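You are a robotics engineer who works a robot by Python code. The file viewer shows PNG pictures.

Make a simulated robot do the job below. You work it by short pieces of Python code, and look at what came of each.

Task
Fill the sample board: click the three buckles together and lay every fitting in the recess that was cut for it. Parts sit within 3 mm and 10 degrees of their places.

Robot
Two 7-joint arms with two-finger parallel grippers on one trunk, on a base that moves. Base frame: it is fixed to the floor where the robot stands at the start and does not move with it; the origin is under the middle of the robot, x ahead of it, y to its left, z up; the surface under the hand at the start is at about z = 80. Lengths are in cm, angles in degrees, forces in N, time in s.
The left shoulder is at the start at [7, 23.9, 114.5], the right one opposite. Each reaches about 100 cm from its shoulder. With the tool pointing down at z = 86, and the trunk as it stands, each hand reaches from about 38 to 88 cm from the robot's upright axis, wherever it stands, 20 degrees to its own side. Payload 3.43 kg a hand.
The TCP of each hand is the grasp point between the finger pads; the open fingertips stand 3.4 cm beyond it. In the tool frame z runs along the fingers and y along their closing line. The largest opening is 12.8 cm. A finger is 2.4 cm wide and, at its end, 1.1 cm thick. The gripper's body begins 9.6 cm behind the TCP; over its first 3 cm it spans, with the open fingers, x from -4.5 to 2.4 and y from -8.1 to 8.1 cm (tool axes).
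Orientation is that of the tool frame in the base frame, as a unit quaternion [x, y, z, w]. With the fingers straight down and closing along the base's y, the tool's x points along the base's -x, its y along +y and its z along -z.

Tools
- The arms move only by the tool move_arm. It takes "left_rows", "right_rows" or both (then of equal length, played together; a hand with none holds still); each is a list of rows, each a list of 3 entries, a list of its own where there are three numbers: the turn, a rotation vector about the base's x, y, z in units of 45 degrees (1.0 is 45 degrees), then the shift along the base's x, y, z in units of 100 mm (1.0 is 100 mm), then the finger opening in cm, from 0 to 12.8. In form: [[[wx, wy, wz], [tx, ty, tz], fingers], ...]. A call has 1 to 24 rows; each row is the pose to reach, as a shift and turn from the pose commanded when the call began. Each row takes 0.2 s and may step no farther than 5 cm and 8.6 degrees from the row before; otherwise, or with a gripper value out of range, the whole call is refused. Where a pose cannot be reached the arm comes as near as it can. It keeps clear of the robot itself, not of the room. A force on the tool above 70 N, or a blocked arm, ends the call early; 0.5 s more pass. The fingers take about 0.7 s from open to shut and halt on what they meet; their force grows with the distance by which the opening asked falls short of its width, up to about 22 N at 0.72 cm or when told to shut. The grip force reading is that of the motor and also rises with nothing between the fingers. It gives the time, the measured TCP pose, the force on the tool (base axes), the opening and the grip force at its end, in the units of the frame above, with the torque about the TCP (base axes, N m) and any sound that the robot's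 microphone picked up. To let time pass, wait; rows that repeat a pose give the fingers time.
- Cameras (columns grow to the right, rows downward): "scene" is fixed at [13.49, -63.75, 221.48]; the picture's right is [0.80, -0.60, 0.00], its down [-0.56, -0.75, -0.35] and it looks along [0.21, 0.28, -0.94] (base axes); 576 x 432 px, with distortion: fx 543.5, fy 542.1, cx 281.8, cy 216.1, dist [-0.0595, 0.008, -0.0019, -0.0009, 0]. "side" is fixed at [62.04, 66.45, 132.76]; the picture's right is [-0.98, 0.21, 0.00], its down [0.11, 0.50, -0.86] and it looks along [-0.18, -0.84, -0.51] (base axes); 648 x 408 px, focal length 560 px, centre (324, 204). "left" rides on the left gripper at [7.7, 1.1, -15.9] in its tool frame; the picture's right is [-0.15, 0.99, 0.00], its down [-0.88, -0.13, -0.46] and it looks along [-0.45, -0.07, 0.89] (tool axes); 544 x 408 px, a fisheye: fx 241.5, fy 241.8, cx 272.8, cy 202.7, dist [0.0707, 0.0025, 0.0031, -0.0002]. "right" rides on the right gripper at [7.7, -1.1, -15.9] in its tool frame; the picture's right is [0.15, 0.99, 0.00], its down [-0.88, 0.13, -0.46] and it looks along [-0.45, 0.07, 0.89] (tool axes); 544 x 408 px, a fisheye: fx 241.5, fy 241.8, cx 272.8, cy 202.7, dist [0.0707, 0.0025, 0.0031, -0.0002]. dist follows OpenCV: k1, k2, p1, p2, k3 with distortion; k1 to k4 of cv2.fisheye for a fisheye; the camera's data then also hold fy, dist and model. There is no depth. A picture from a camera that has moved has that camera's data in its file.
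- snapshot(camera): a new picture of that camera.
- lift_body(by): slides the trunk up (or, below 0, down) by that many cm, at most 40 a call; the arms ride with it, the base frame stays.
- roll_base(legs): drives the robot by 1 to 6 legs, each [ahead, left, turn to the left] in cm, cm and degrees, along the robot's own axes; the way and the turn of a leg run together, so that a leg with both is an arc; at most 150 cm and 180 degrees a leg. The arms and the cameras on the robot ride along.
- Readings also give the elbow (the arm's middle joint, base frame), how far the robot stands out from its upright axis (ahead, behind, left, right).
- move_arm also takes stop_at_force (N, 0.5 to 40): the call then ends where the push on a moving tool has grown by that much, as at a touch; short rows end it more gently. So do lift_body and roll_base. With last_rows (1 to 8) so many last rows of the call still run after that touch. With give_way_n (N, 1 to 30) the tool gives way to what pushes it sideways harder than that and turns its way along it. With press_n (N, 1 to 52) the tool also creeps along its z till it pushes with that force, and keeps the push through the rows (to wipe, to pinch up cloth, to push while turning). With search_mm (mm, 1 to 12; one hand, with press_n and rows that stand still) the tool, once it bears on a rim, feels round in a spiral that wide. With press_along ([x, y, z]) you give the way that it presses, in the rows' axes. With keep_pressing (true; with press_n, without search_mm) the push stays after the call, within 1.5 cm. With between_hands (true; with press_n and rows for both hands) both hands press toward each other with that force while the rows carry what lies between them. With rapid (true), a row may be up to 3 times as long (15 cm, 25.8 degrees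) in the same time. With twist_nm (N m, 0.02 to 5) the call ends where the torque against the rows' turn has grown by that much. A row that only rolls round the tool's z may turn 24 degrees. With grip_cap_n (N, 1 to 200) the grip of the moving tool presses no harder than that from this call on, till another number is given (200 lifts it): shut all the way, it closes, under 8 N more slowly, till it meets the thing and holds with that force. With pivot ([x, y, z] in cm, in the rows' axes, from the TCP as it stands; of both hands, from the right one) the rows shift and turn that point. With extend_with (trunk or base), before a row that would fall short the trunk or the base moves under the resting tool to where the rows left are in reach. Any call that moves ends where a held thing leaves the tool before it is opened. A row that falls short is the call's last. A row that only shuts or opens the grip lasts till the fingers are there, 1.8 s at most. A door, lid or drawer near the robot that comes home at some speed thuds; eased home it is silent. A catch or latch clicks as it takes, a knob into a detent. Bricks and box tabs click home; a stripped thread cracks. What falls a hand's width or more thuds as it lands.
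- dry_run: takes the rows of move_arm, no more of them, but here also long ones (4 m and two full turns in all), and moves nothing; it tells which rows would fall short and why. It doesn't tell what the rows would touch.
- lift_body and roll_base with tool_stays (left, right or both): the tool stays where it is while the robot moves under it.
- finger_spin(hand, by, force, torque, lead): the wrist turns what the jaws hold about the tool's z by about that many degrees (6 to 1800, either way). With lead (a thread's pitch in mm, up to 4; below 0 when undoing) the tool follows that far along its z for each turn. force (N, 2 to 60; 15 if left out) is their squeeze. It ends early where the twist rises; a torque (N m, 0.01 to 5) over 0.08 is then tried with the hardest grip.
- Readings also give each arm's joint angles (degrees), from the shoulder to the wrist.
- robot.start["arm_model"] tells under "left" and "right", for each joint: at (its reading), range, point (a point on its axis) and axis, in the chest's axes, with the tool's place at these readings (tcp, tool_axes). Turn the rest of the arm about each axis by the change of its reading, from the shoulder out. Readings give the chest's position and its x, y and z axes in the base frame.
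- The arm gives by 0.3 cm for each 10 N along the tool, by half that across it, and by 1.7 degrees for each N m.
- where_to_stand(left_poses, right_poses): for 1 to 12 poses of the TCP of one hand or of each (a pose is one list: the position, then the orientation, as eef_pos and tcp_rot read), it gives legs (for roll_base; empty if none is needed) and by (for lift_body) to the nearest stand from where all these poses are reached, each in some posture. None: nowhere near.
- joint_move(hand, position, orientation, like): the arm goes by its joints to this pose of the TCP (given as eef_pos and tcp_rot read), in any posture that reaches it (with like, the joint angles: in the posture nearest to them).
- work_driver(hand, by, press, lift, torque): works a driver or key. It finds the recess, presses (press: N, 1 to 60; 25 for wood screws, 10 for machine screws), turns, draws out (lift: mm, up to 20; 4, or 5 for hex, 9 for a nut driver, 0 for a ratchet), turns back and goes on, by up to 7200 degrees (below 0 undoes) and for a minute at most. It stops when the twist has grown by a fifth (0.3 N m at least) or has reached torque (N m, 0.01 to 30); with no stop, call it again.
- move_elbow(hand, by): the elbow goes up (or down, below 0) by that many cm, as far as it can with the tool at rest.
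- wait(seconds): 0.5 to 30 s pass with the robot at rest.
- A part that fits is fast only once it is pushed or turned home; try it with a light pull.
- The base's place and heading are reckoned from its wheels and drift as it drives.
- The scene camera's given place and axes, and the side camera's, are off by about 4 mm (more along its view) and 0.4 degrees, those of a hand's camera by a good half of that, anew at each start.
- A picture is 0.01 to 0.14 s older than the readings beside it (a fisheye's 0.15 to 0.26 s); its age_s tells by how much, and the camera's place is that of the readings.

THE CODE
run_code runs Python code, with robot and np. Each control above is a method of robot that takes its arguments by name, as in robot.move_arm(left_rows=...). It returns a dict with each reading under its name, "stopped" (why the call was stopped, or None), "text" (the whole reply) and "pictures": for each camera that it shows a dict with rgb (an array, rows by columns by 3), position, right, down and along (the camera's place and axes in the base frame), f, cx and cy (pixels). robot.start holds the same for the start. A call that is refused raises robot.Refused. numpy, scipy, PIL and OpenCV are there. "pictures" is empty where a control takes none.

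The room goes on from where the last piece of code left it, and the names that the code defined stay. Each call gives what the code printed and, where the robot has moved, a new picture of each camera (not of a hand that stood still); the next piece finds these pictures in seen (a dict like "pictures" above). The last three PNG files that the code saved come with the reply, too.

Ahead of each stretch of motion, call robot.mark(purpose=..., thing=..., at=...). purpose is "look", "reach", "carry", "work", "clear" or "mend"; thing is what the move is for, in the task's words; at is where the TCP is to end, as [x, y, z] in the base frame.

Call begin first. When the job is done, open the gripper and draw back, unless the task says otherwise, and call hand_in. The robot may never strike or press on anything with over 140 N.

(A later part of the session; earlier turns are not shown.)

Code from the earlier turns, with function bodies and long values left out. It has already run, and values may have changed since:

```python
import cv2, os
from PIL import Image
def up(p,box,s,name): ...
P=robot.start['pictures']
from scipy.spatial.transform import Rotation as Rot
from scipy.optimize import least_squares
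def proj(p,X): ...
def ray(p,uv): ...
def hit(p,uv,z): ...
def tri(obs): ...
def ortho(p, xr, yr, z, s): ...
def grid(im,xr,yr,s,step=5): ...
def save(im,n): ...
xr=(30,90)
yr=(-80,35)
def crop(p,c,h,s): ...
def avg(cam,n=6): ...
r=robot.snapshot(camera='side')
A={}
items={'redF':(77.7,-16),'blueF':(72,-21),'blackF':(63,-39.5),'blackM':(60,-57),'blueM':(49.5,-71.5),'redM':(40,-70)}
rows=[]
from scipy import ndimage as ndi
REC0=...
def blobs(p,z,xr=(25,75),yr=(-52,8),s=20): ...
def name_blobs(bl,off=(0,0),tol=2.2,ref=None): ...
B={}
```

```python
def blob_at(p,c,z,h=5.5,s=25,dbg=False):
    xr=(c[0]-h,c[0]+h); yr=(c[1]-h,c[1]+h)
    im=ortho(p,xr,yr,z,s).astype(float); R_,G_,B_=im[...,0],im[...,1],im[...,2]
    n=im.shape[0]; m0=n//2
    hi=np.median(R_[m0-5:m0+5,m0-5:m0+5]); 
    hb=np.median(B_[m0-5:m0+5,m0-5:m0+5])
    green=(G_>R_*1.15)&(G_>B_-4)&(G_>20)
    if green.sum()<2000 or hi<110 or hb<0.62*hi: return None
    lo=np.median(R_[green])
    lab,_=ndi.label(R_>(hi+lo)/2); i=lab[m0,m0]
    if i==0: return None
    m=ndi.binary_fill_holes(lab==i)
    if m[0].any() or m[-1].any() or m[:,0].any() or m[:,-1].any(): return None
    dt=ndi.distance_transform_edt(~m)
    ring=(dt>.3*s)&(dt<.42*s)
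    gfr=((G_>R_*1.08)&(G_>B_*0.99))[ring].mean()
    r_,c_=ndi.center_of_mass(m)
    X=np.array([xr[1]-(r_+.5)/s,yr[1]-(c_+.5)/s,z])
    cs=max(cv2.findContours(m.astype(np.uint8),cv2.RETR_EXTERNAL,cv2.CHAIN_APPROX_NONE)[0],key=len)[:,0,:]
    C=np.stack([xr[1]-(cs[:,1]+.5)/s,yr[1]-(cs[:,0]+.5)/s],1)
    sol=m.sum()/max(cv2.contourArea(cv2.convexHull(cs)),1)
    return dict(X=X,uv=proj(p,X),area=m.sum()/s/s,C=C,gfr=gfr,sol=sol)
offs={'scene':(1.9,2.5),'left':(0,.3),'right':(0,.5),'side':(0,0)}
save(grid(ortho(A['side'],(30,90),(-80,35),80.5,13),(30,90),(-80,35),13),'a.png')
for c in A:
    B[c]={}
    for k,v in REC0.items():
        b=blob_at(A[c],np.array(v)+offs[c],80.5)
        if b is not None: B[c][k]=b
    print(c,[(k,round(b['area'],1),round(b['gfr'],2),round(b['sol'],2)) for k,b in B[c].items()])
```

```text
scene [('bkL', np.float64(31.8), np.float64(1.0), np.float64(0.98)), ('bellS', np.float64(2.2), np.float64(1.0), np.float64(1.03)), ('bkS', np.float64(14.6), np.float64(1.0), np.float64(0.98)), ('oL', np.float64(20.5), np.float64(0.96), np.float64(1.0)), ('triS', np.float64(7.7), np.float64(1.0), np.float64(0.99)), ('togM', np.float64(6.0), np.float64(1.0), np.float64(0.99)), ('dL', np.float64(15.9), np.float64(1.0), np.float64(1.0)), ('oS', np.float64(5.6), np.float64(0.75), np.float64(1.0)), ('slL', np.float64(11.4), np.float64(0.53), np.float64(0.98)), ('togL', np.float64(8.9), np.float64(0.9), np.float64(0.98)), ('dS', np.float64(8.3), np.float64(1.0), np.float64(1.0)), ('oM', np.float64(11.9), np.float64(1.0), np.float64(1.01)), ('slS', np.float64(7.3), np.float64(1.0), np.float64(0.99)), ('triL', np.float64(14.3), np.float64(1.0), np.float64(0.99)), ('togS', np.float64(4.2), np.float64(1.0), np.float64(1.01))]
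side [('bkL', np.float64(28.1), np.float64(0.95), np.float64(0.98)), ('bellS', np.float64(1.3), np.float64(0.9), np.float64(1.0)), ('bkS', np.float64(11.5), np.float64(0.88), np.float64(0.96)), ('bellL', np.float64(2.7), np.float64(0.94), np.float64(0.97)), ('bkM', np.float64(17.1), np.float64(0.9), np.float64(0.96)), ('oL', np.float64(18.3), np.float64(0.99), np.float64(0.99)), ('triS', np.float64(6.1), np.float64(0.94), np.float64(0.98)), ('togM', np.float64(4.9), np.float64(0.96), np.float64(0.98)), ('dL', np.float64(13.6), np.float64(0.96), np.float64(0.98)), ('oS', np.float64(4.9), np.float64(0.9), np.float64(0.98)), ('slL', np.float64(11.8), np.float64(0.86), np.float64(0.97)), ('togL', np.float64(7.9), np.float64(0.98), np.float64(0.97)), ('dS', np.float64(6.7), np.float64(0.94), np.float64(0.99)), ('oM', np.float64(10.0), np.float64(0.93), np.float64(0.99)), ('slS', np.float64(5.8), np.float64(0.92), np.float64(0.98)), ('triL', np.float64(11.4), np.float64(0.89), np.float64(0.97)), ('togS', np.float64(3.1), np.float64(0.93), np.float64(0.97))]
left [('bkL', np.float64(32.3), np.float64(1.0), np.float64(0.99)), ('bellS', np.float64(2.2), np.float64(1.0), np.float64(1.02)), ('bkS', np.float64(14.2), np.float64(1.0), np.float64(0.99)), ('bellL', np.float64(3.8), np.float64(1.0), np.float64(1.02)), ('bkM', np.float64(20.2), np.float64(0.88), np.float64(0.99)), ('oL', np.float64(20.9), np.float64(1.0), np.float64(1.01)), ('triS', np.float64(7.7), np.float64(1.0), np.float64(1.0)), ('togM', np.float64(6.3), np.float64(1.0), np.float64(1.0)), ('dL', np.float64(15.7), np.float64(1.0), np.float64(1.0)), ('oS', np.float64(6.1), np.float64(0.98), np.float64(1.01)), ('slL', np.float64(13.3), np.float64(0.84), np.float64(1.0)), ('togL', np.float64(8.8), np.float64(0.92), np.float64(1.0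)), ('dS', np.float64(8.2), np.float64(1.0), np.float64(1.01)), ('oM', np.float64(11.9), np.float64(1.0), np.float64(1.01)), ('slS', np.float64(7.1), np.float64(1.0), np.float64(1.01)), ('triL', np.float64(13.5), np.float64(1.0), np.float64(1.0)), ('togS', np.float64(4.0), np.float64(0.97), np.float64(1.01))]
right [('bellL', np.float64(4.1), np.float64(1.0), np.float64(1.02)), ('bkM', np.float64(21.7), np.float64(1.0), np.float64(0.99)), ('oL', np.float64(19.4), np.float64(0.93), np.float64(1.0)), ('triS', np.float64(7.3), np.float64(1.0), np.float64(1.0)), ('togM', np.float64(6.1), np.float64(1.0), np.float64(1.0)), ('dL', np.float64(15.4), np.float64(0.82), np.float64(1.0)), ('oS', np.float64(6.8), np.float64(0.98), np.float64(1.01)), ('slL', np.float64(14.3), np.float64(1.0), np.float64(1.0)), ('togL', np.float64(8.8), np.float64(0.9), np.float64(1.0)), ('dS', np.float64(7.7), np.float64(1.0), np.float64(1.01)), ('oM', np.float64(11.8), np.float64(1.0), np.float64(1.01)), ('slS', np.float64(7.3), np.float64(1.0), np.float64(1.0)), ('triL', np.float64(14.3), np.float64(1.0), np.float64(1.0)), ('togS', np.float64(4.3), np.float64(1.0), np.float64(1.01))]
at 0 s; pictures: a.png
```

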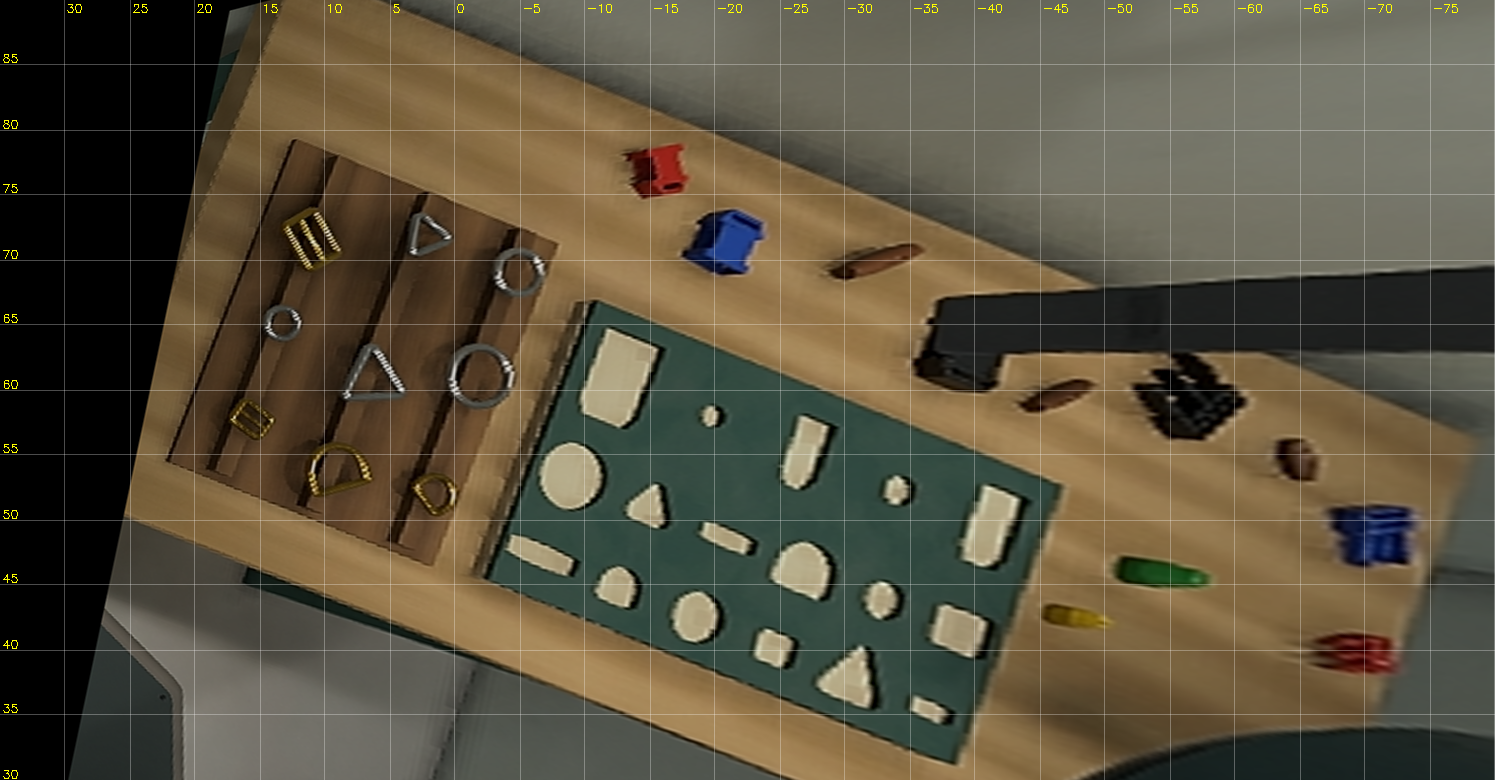

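```python
CAL={c:np.zeros(6) for c in ['scene','side','left','right']}
def corr(p,c,d=None):
    d=CAL[c] if d is None else d
    M=np.stack([p['right'],p['down'],p['along']],1)
    U,_,Vt=np.linalg.svd(M); M=U@Vt
    M2=M@Rot.from_rotvec(np.radians(d[3:])).as_matrix()
    q=dict(p); q['position']=p['position']+M@d[:3]; q['right'],q['down'],q['along']=M2.T
    return q
VIEWS=[]  # dict(cam,p,obs{name:(uv,sig)})
for c in A:
    obs={k:(b['uv'],{'scene':.12,'side':.35,'left':.3,'right':.3}[c]) for k,b in B[c].items() if b['gfr']>.845 and not (c=='right' and k=='dL')}
    VIEWS.append(dict(cam=c,p=A[c],obs=obs))
PT={k:np.array([*v,80.5]) for k,v in REC0.items()}
def BA(verbose=True):
    global ZB
    cams=list(CAL); rn=list(REC0)
    other=sorted({k for v in VIEWS for k in v['obs']}-set(rn))
    hv=[i for i,v in enumerate(VIEWS) if v['cam'] in('left','right')]
    x0=np.concatenate([np.concatenate([CAL[c] for c in cams]),[PT[rn[0]][2]],np.concatenate([PT[k][:2] for k in rn])]+[PT[k] for k in other]+[np.zeros(6*len(hv))])
    def un(x):
        cal={c:x[6*i:6*i+6] for i,c in enumerate(cams)}; o=25
        pt={k:np.array([x[o+2*i],x[o+2*i+1],x[24]]) for i,k in enumerate(rn)}; o+=2*len(rn)
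        for k in other: pt[k]=x[o:o+3]; o+=3
        return cal,pt,{i:x[o+6*j:o+6*j+6] for j,i in enumerate(hv)}
    def f(x,det=False):
        cal,pt,pv=un(x); res=[]; D=[]
        for i,v in enumerate(VIEWS):
            q=corr(v['p'],v['cam'],cal[v['cam']]+pv.get(i,0))
            ks=list(v['obs'])
            if not ks: D.append(None); continue
            e=proj(q,np.array([pt[k] for k in ks]))-np.array([v['obs'][k][0] for k in ks])
            D.append(e); res.append((e/np.array([v['obs'][k][1] for k in ks])[:,None]).ravel())
        if det: return D
        for c in cams:
            sg=np.array([.4,.4,.9,.4,.4,.4]) if c in('scene','side') else np.array([.2,.2,.3,.22,.22,.22])
            res.append(cal[c]/sg)
        for i in hv: res.append(pv[i]/np.array([.03,.03,.03,.06,.06,.06]))
        return np.concatenate(res)
    s=least_squares(f,x0,loss='soft_l1',f_scale=2)
    cal,pt,pv=un(s.x); CAL.update(cal); PT.update(pt); ZB=s.x[24]
    for i in hv: VIEWS[i]['dv']=pv[i]
    sd=np.sqrt(np.diag(np.linalg.inv(s.jac.T@s.jac)))
    if verbose:
        for i,c in enumerate(cams): print(c,np.round(CAL[c],2),'+-',np.round(sd[6*i:6*i+6],2))
        print('z',round(ZB,3),round(sd[24],3),'xy sd',np.round(sd[25:27],3))
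        print([ (v['cam'],len(e),round(float(np.sqrt((e**2).mean())),2)) for v,e in zip(VIEWS,f(s.x,True)) if e is not None])
BA()
row=np.array([PT[k][:2] for k in ['togL','dS','oM','slS','triL','togS']]); 
for ks in (['bkL','bellS','bkS','bellL','bkM'],['oL','triS','togM','dL','oS','slL'],['togL','dS','oM','slS','triL','togS']):
    d=PT[ks[0]]-PT[ks[-1]]; print(np.degrees(np.arctan2(d[1],d[0]))-90)
for k in REC0: print(k,np.round(PT[k],2))
```

```text
scene [ 0.03  0.3  -0.25 -0.81 -0.05 -0.1 ] +- [0.36 0.41 0.53 0.16 0.14 0.16]
side [-0.06  0.15 -0.31  0.08 -0.08  0.31] +- [0.27 0.28 0.45 0.12 0.14 0.17]
left [-0.07  0.01 -0.1  -0.01  0.12 -0.18] +- [0.18 0.16 0.22 0.17 0.16 0.15]
right [ 0.1   0.04  0.06 -0.05  0.03  0.24] +- [0.18 0.17 0.22 0.18 0.16 0.16]
z 80.915 0.288 xy sd [0.191 0.169]
[('scene', 13, 0.02), ('side', 17, 0.07), ('left', 16, 0.07), ('right', 13, 0.05)]
-21.751491964153786
-21.811084110782076
-21.846861579192634
bkL [ 61.15 -12.01  80.91]
bellS [ 58.24 -19.11  80.91]
bkS [ 55.49 -26.27  80.91]
bellL [ 52.53 -33.39  80.91]
bkM [ 49.76 -40.55  80.91]
oL [53.69 -8.32 80.91]
triS [ 51.28 -14.23  80.91]
togM [ 48.92 -20.2   80.91]
dL [ 46.46 -26.09  80.91]
oS [ 44.17 -32.08  80.91]
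slL [ 41.8  -38.02  80.91]
togL [47.66 -5.9  80.91]
dS [ 45.19 -11.78  80.91]
oM [ 42.89 -17.77  80.91]
slS [ 40.51 -23.71  80.91]
triL [ 38.1  -29.64  80.91]
togS [ 35.76 -35.6   80.91]
at 0 s; pictures: none, as the robot has not moved
```

```python
TH=-21.8
def e2(a): return np.array([np.cos(np.radians(a)),np.sin(np.radians(a))])
def e3(a): return np.array([*e2(a),0.])
def patch(p,c,z,h=4.5,s=40,ang=0,hw=None):
    # up in the picture = direction ang ; left = ang+90
    hw=hw or h
    a=(h-(np.arange(int(round(2*h*s)))+.5)/s); b=(hw-(np.arange(int(round(2*hw*s)))+.5)/s)
    Aa,Bb=np.meshgrid(a,b,indexing='ij')
    X=np.array([c[0],c[1],z])+Aa[...,None]*e3(ang)+Bb[...,None]*e3(ang+90)
    uv=proj(p,X).astype(np.float32)
    return cv2.remap(p['rgb'],uv[...,0],uv[...,1],cv2.INTER_CUBIC)
def ticks(im,s,label=None,step=1):
    im=im.copy(); H,W=im.shape[:2]; ov=im.copy()
    for k in range(-30,31):
        r=int(round(H/2-.5+k*step*s)); c=int(round(W/2-.5+k*step*s))
        col=(255,0,255) if k==0 else (255,255,255)
        cv2.line(ov,(0,r),(W,r),col,1); cv2.line(ov,(c,0),(c,H),col,1)
    im=cv2.addWeighted(ov,.35,im,.65,0)
    if label: cv2.putText(im,label,(3,14),0,.5,(255,255,0),1)
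    return im
C={c:corr(A[c],c) for c in A}
for k in REC0:
    out=[]
    for c in ['scene','left','right']:
        b=blob_at(C[c],PT[k],ZB)
        if b is None or b['gfr']<.845: continue
        d=b['C']-PT[k][:2]; v=d@e2(TH); u=d@e2(TH+90)
        out.append('%s v %.2f %.2f u %.2f %.2f'%(c[0],v.min(),v.max(),u.min(),u.max()))
    print(k,' | '.join(out))
save(np.vstack([ticks(patch(C[c],(48.5,-23.5),ZB,13,35,TH,21),35) for c in ['scene','left']]),'a.png')
PARTS={'redF':(77.2,-15.6),'blueF':(71.6,-20.8),'blackF':(62.7,-39.3),'blackM':(59.4,-56.7),'blueM':(48.9,-71.3),'redM':(39.6,-69.8)}
save(np.vstack([np.hstack([ticks(patch(C[c],PARTS[k],81.2,4,32),32,k+' '+c) for k in PARTS]) for c in ['scene','right','side']]),'b.png')
```

```text
bkL s v -3.57 3.43 u -2.35 2.35 | l v -3.57 3.40 u -2.41 2.39
bellS s v -0.85 0.82 u -0.79 0.82 | l v -0.85 0.81 u -0.77 0.80
bkS s v -2.88 2.67 u -1.40 1.41 | l v -2.91 2.64 u -1.38 1.37
bellL l v -1.17 1.11 u -1.05 1.05 | r v -1.14 1.11 u -1.13 1.12
bkM l v -3.19 2.97 u -1.74 1.71 | r v -3.14 3.00 u -1.83 1.81
oL s v -2.58 2.58 u -2.48 2.52 | l v -2.58 2.57 u -2.50 2.55 | r v -2.57 2.58 u -2.45 2.41
triS s v -1.34 1.91 u -1.67 1.66 | l v -1.31 1.92 u -1.62 1.69 | r v -1.34 1.90 u -1.68 1.59
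togM s v -0.78 0.79 u -2.15 2.18 | l v -0.82 0.79 u -2.13 2.14 | r v -0.81 0.79 u -2.10 2.08
dL s v -1.80 2.16 u -2.32 2.38 | l v -1.83 2.17 u -2.30 2.29
oS l v -1.49 1.46 u -1.35 1.33 | r v -1.49 1.49 u -1.41 1.42
slL r v -1.63 1.63 u -2.25 2.24
togL s v -0.91 0.91 u -2.76 2.70 | l v -0.87 0.88 u -2.73 2.76 | r v -0.94 0.89 u -2.64 2.59
dS s v -1.37 1.58 u -1.62 1.63 | l v -1.34 1.58 u -1.64 1.65 | r v -1.37 1.58 u -1.57 1.55
oM s v -1.98 1.96 u -1.89 1.92 | l v -1.96 1.99 u -1.89 1.91 | r v -2.01 2.01 u -1.87 1.86
slS s v -1.29 1.26 u -1.54 1.52 | l v -1.27 1.29 u -1.49 1.47 | r v -1.28 1.29 u -1.49 1.51
triL s v -1.74 2.76 u -2.37 2.40 | l v -1.73 2.71 u -2.31 2.31 | r v -1.74 2.74 u -2.41 2.38
togS s v -0.71 0.68 u -1.65 1.69 | l v -0.71 0.71 u -1.53 1.52 | r v -0.70 0.72 u -1.69 1.63
at 0 s; pictures: a.png, b.png
```

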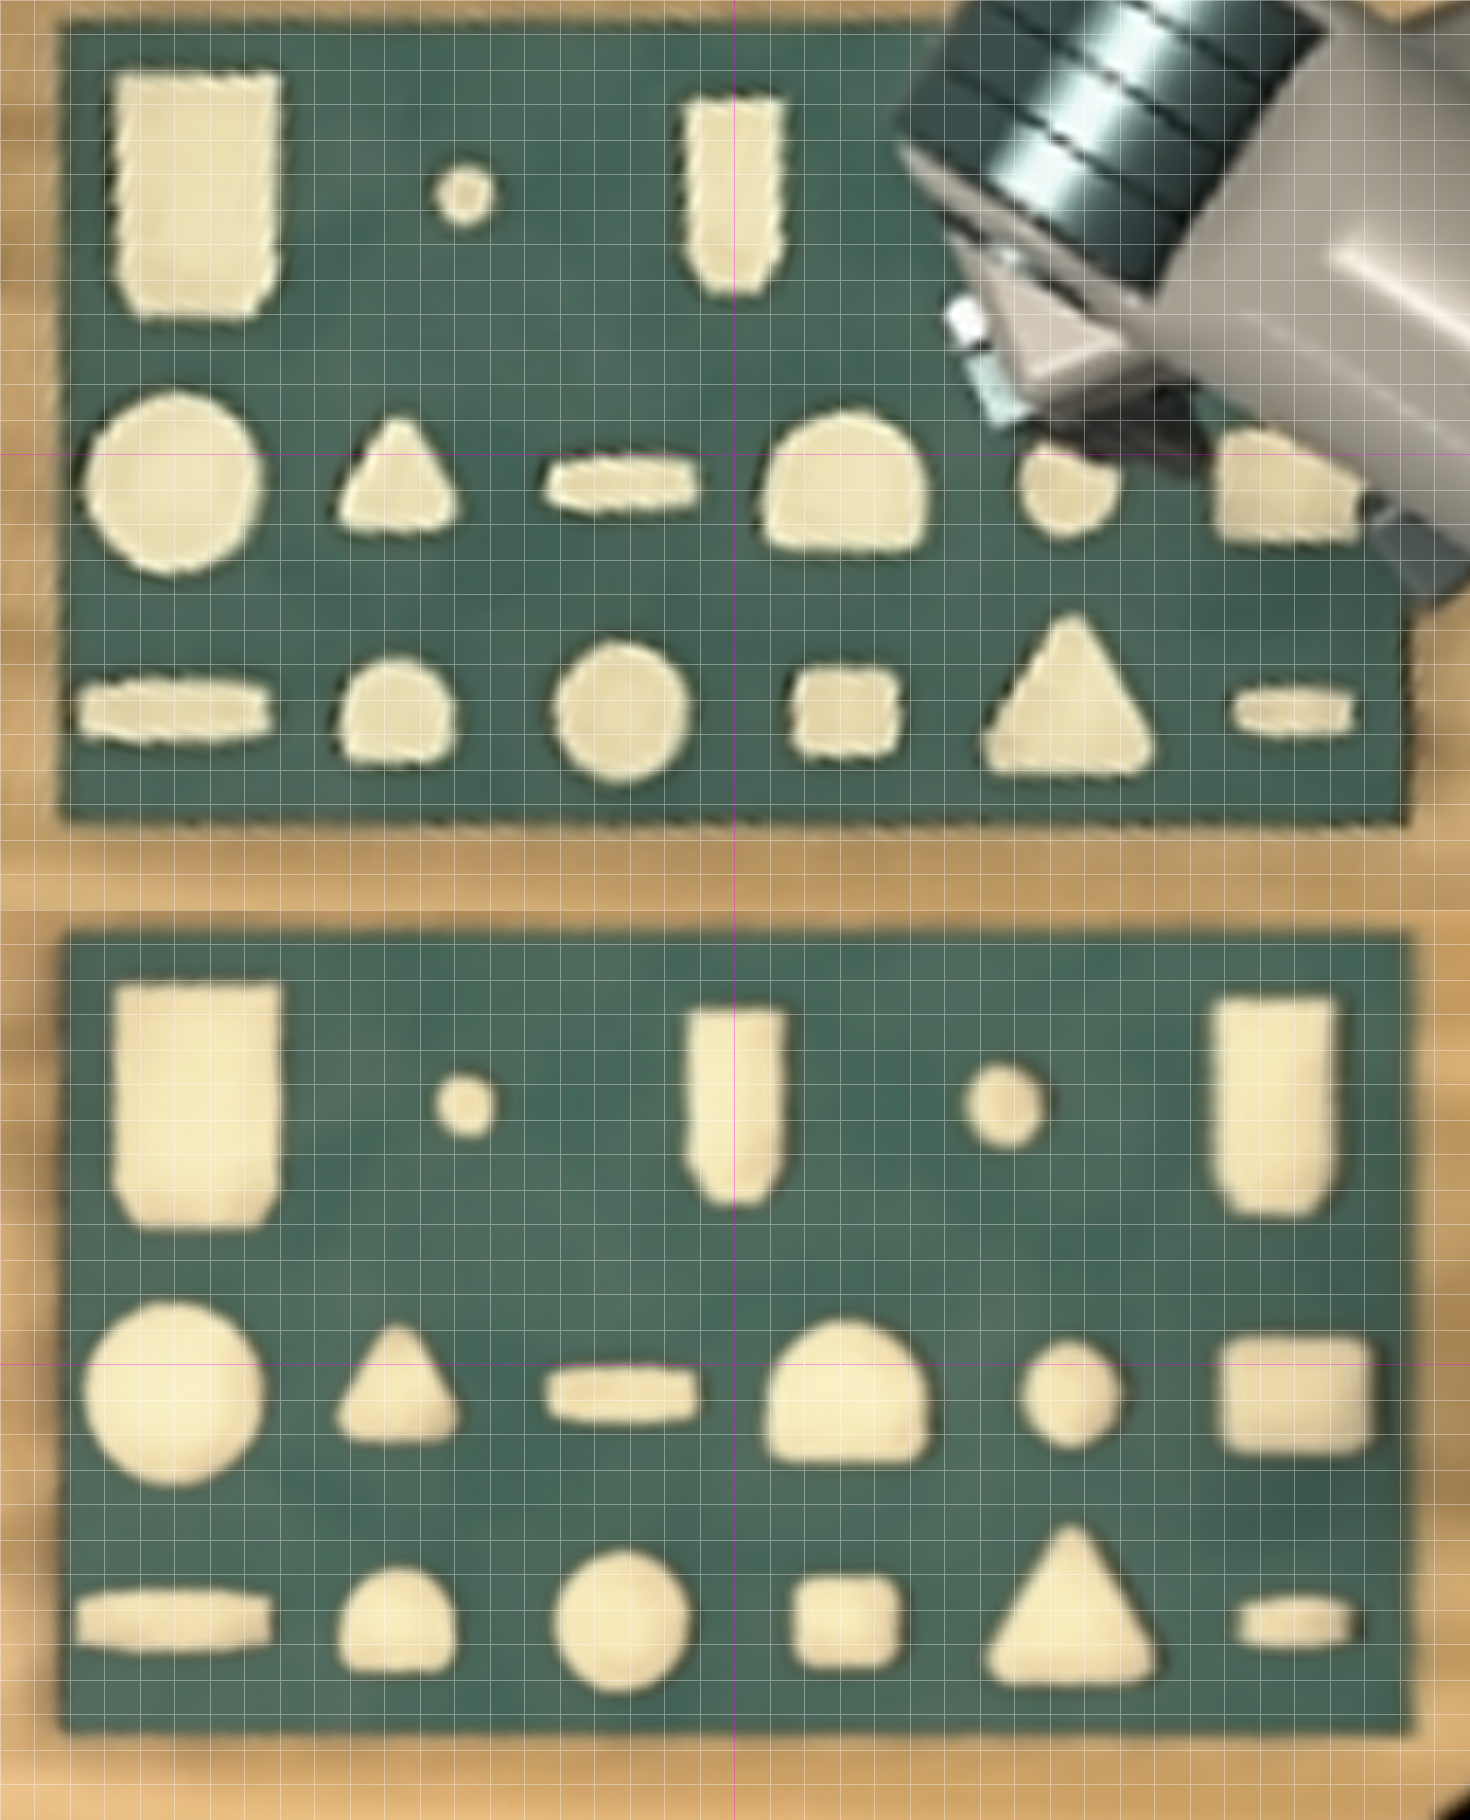

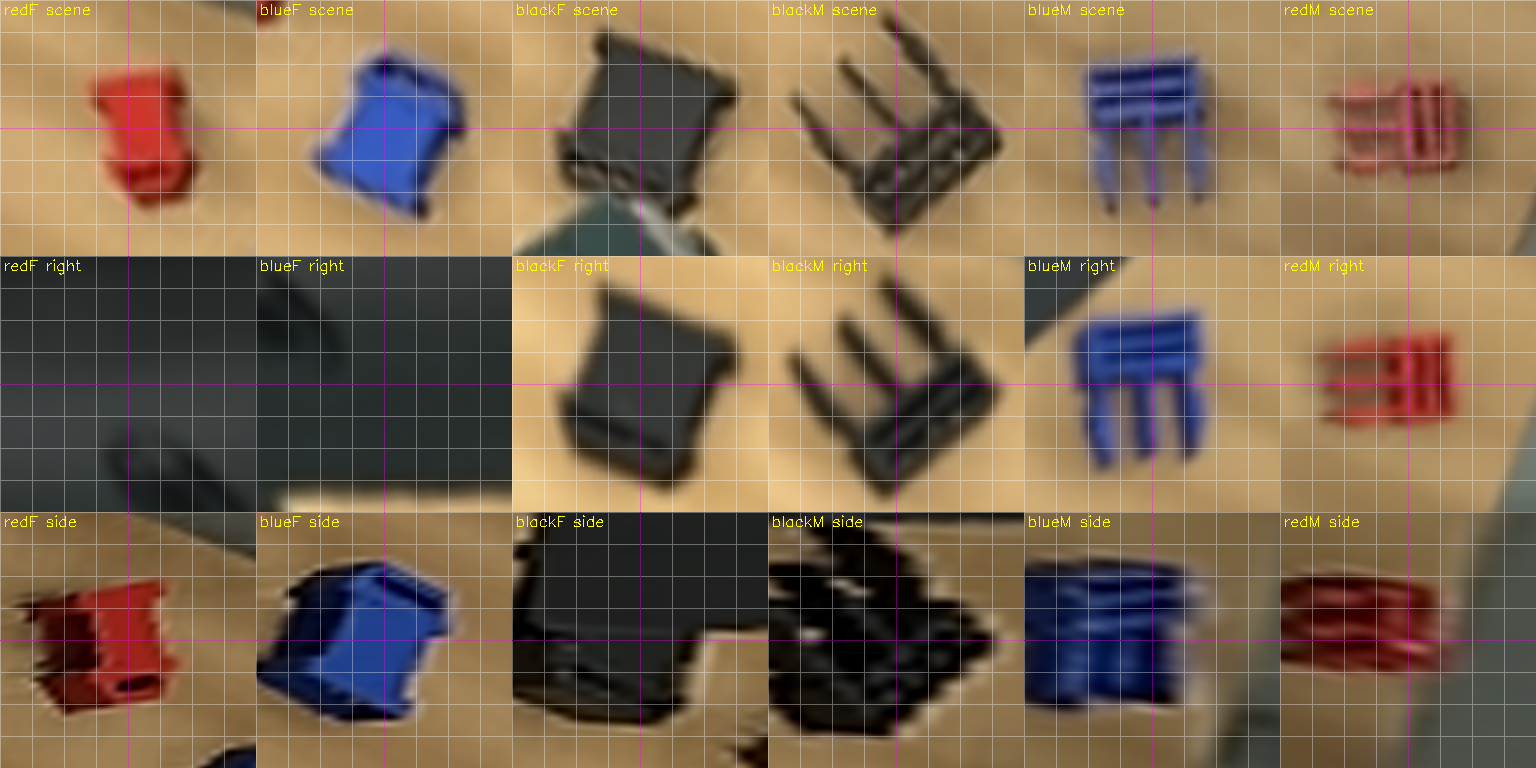

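```python
def upc(p,box,s):
    im=Image.fromarray(p['rgb']).crop(box); return np.array(im.resize((int(im.width*s),int(im.height*s)),Image.BICUBIC))
def vu(X): X=np.asarray(X); return np.stack([X[...,:2]@e2(TH),X[...,:2]@e2(TH+90)],-1)
def W(v,u,z): return v*e3(TH)+u*e3(TH+90)+np.array([0,0,z])
save(ticks(patch(C['scene'],W(70,-100,0),0,60,8,TH),8,'scene z=0 centre v70 u-100',10),'a.png')
save(np.hstack([ticks(patch(C['left'],W(70,90,0),0,60,6,TH),6,'left z=0 v70 u90',10),ticks(patch(C['right'],W(70,-120,0),0,60,6,TH),6,'right z=0 v70 u-120',10)]),'b.png')
save(np.hstack([upc(A['side'],(130,0,260,190),5),upc(A['scene'],(235,0,330,95),10)]),'c.png')
for k in REC0: print(k,np.round(vu(PT[k]),2))
for k in PARTS: print(k,np.round(vu(np.array(PARTS[k])),2))
```

```text
bkL [61.24 11.56]
bellS [61.17  3.89]
bkS [61.28 -3.79]
bellL [ 61.18 -11.5 ]
bkM [ 61.26 -19.17]
oL [52.94 12.22]
triS [52.9   5.83]
togM [52.93 -0.59]
dL [52.83 -6.97]
oS [ 52.93 -13.38]
slL [ 52.93 -19.78]
togL [46.45 12.23]
dS [46.33  5.85]
oM [46.42 -0.57]
slS [46.42 -6.97]
triL [ 46.38 -13.37]
togS [ 46.42 -19.78]
redF [77.47 14.19]
blueF [74.2   7.28]
blackF [ 72.81 -13.2 ]
blackM [ 76.21 -30.59]
blueM [ 71.88 -48.04]
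redM [ 62.69 -50.1 ]
at 0 s; pictures: a.png, b.png, c.png
```

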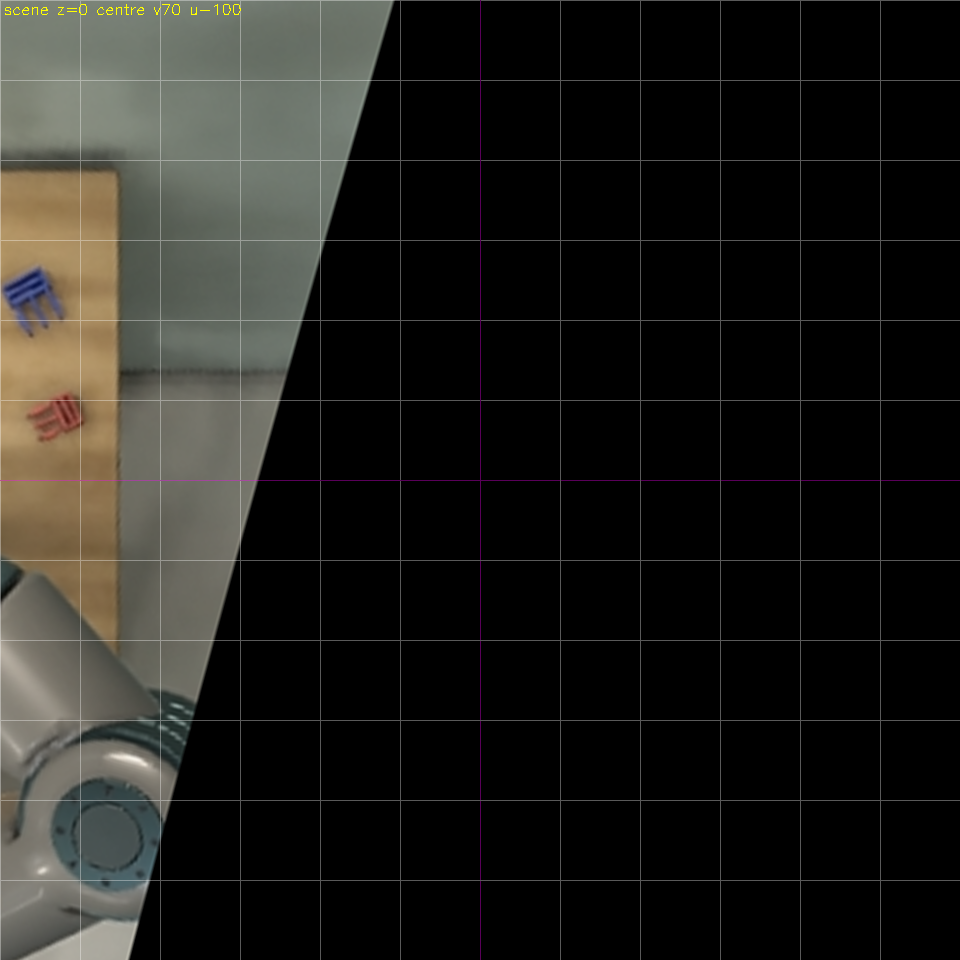

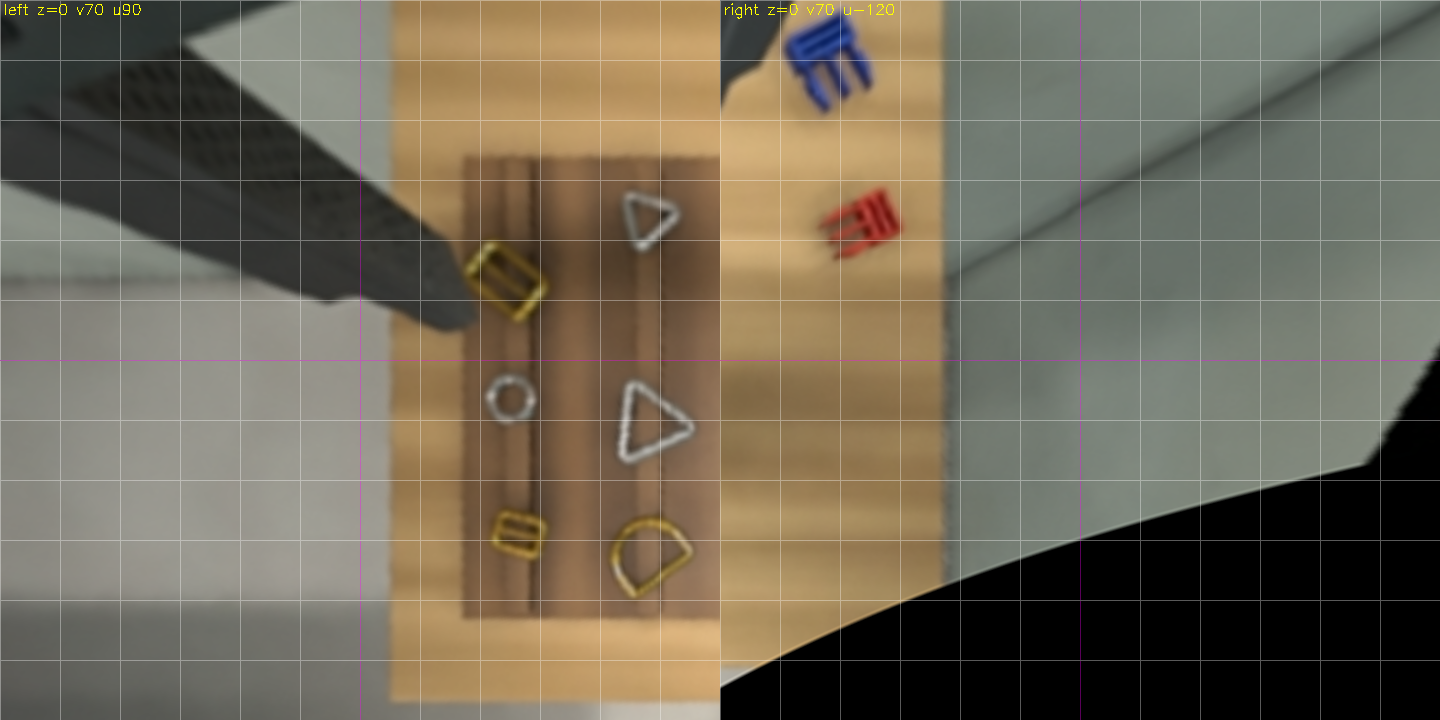

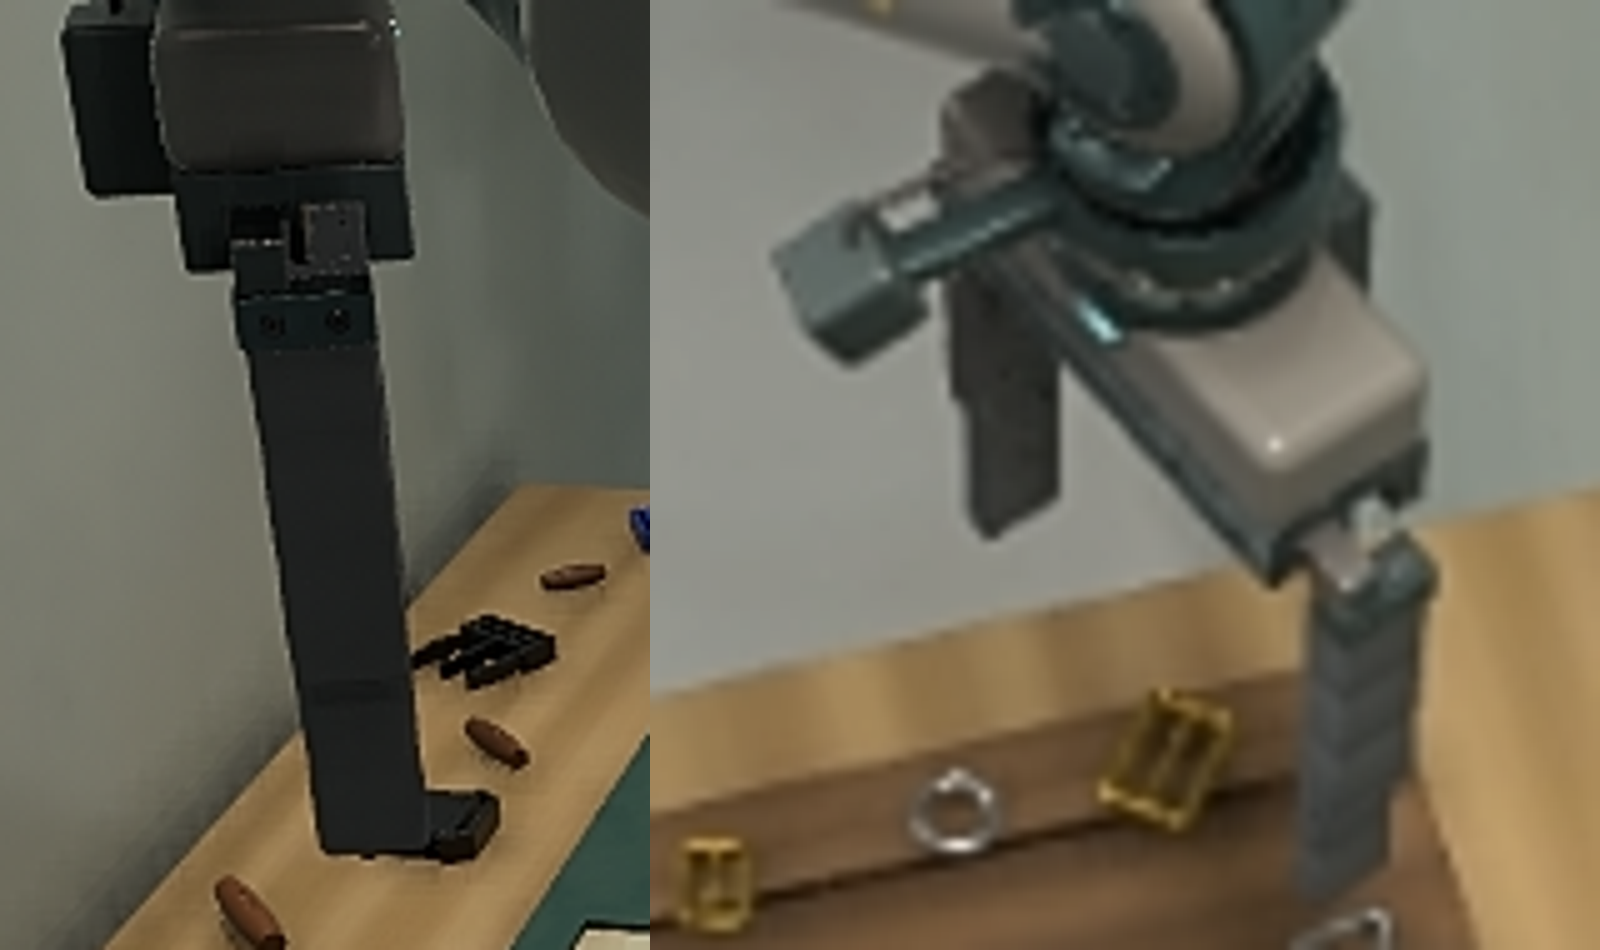

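```python
ST=robot.start
def Rht(h,t=0.,roll=0.):
    Z=np.array([0,0,1.]); tr=np.radians(t)
    z=np.sin(tr)*e3(h)-np.cos(tr)*Z; x=np.cos(tr)*e3(h)+np.sin(tr)*Z
    R=np.stack([x,np.cross(z,x),z],1)
    return Rot.from_rotvec(np.radians(roll)*e3(h)).as_matrix()@R
def pose(hand,r=None):
    r=r or ST
    return np.array(r[hand+'_eef_pos'],float),Rot.from_quat(r[hand+'_tcp_rot']).as_matrix()
def boxpts(lo,hi): return np.array([[x,y,z] for x in(lo[0],hi[0]) for y in(lo[1],hi[1]) for z in(lo[2],hi[2])],float)
EDG=[(0,1),(2,3),(4,5),(6,7),(0,2),(1,3),(4,6),(5,7),(0,4),(1,5),(2,6),(3,7)]
def handboxes(hand,g):
    s=1.1 if hand=='left' else -1.1
    return [((-1.2,g/2,0),(1.2,g/2+1.1,3.4)),((-1.2,-g/2-1.1,0),(1.2,-g/2,3.4)),
     ((-1.2,g/2,-9.6),(1.2,g/2+1.7,0)),((-1.2,-g/2-1.7,-9.6),(1.2,-g/2,0)),
     ((-2.4,-6.8,-15),(2.4,6.8,-9.6)),((-4.5,-3,-14),(-2.4,3,-10.5)),((-4,-4,-27),(4,4,-15)),((6.3,s-1.8,-19.3),(10.5,s+1.8,-15))]
def drawseg(im,p,a,b,box,s,col=(255,0,255)):
    X=a+(b-a)*np.linspace(0,1,8)[:,None]
    uv=(proj(p,X)+.5-np.array(box[:2]))*s-.5
    cv2.polylines(im,[np.round(uv*16).astype(np.int32)],False,col,1,cv2.LINE_AA,4)
def drawhand(im,p,hand,r,box,s,n=None):
    t,R=pose(hand,r)
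    for lo,hi in handboxes(hand,r[hand+'_finger_gap'])[:n]:
        X=boxpts(lo,hi)@R.T+t
        for i,j in EDG: drawseg(im,p,X[i],X[j],box,s)
    return im
b1=(130,0,260,190); b2=(235,0,330,95)
save(np.hstack([drawhand(upc(C['side'],b1,5),C['side'],'left',ST,b1,5),drawhand(upc(C['scene'],b2,10),C['scene'],'left',ST,b2,10)]),'a.png')
ims=[]
for c in ['left','right']:
    row=[]
    for bx in [(140,140,230,230),(320,140,410,230)]:
        row.append(drawhand(upc(C[c],bx,8),C[c],c,ST,bx,8,2))
    ims.append(np.hstack(row))
save(np.vstack(ims),'b.png')
AM=robot.start['arm_model']
def fk(hand,q,r=None):
    r=r or ST; m=AM[hand]; T=np.eye(3); t=np.zeros(3); pts=[]
    for i in range(7):
        pnt=np.array(m['point'][i]); pts.append(T@pnt+t)
        Ri=Rot.from_rotvec(np.radians(q[i]-m['at'][i])*np.array(m['axis'][i])/np.linalg.norm(m['axis'][i])).as_matrix()
        t=t+T@(pnt-Ri@pnt); T=T@Ri
    Cx=np.array(r['chest axes']).T; c=np.array(r['chest position'])
    return Cx@(T@np.array(m['tcp'])+t)+c, Cx@T@np.array(m['tool_axes']).T, np.array(pts)@Cx.T+c
def ik(hand,p,R,q0):
    rg=np.array(AM[hand]['range']); q0=np.clip(np.array(q0,float),rg[:,0]+.1,rg[:,1]-.1)
    def f(q):
        a,b,_=fk(hand,q); return np.concatenate([a-p,Rot.from_matrix(b@R.T).as_rotvec()*57.3*.3,(q-q0)*.01])
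    s=least_squares(f,q0,bounds=(rg[:,0],rg[:,1])); return s.x,np.linalg.norm(s.fun[:6])
print(fk('left',ST['left_joint angles'])[0],fk('right',ST['right_joint angles'])[0])
```

```text
[ 63.50136321   1.80927676 107.49987361] [ 39.31487582 -46.72611865 106.15525405]
at 0 s; pictures: a.png, b.png
```

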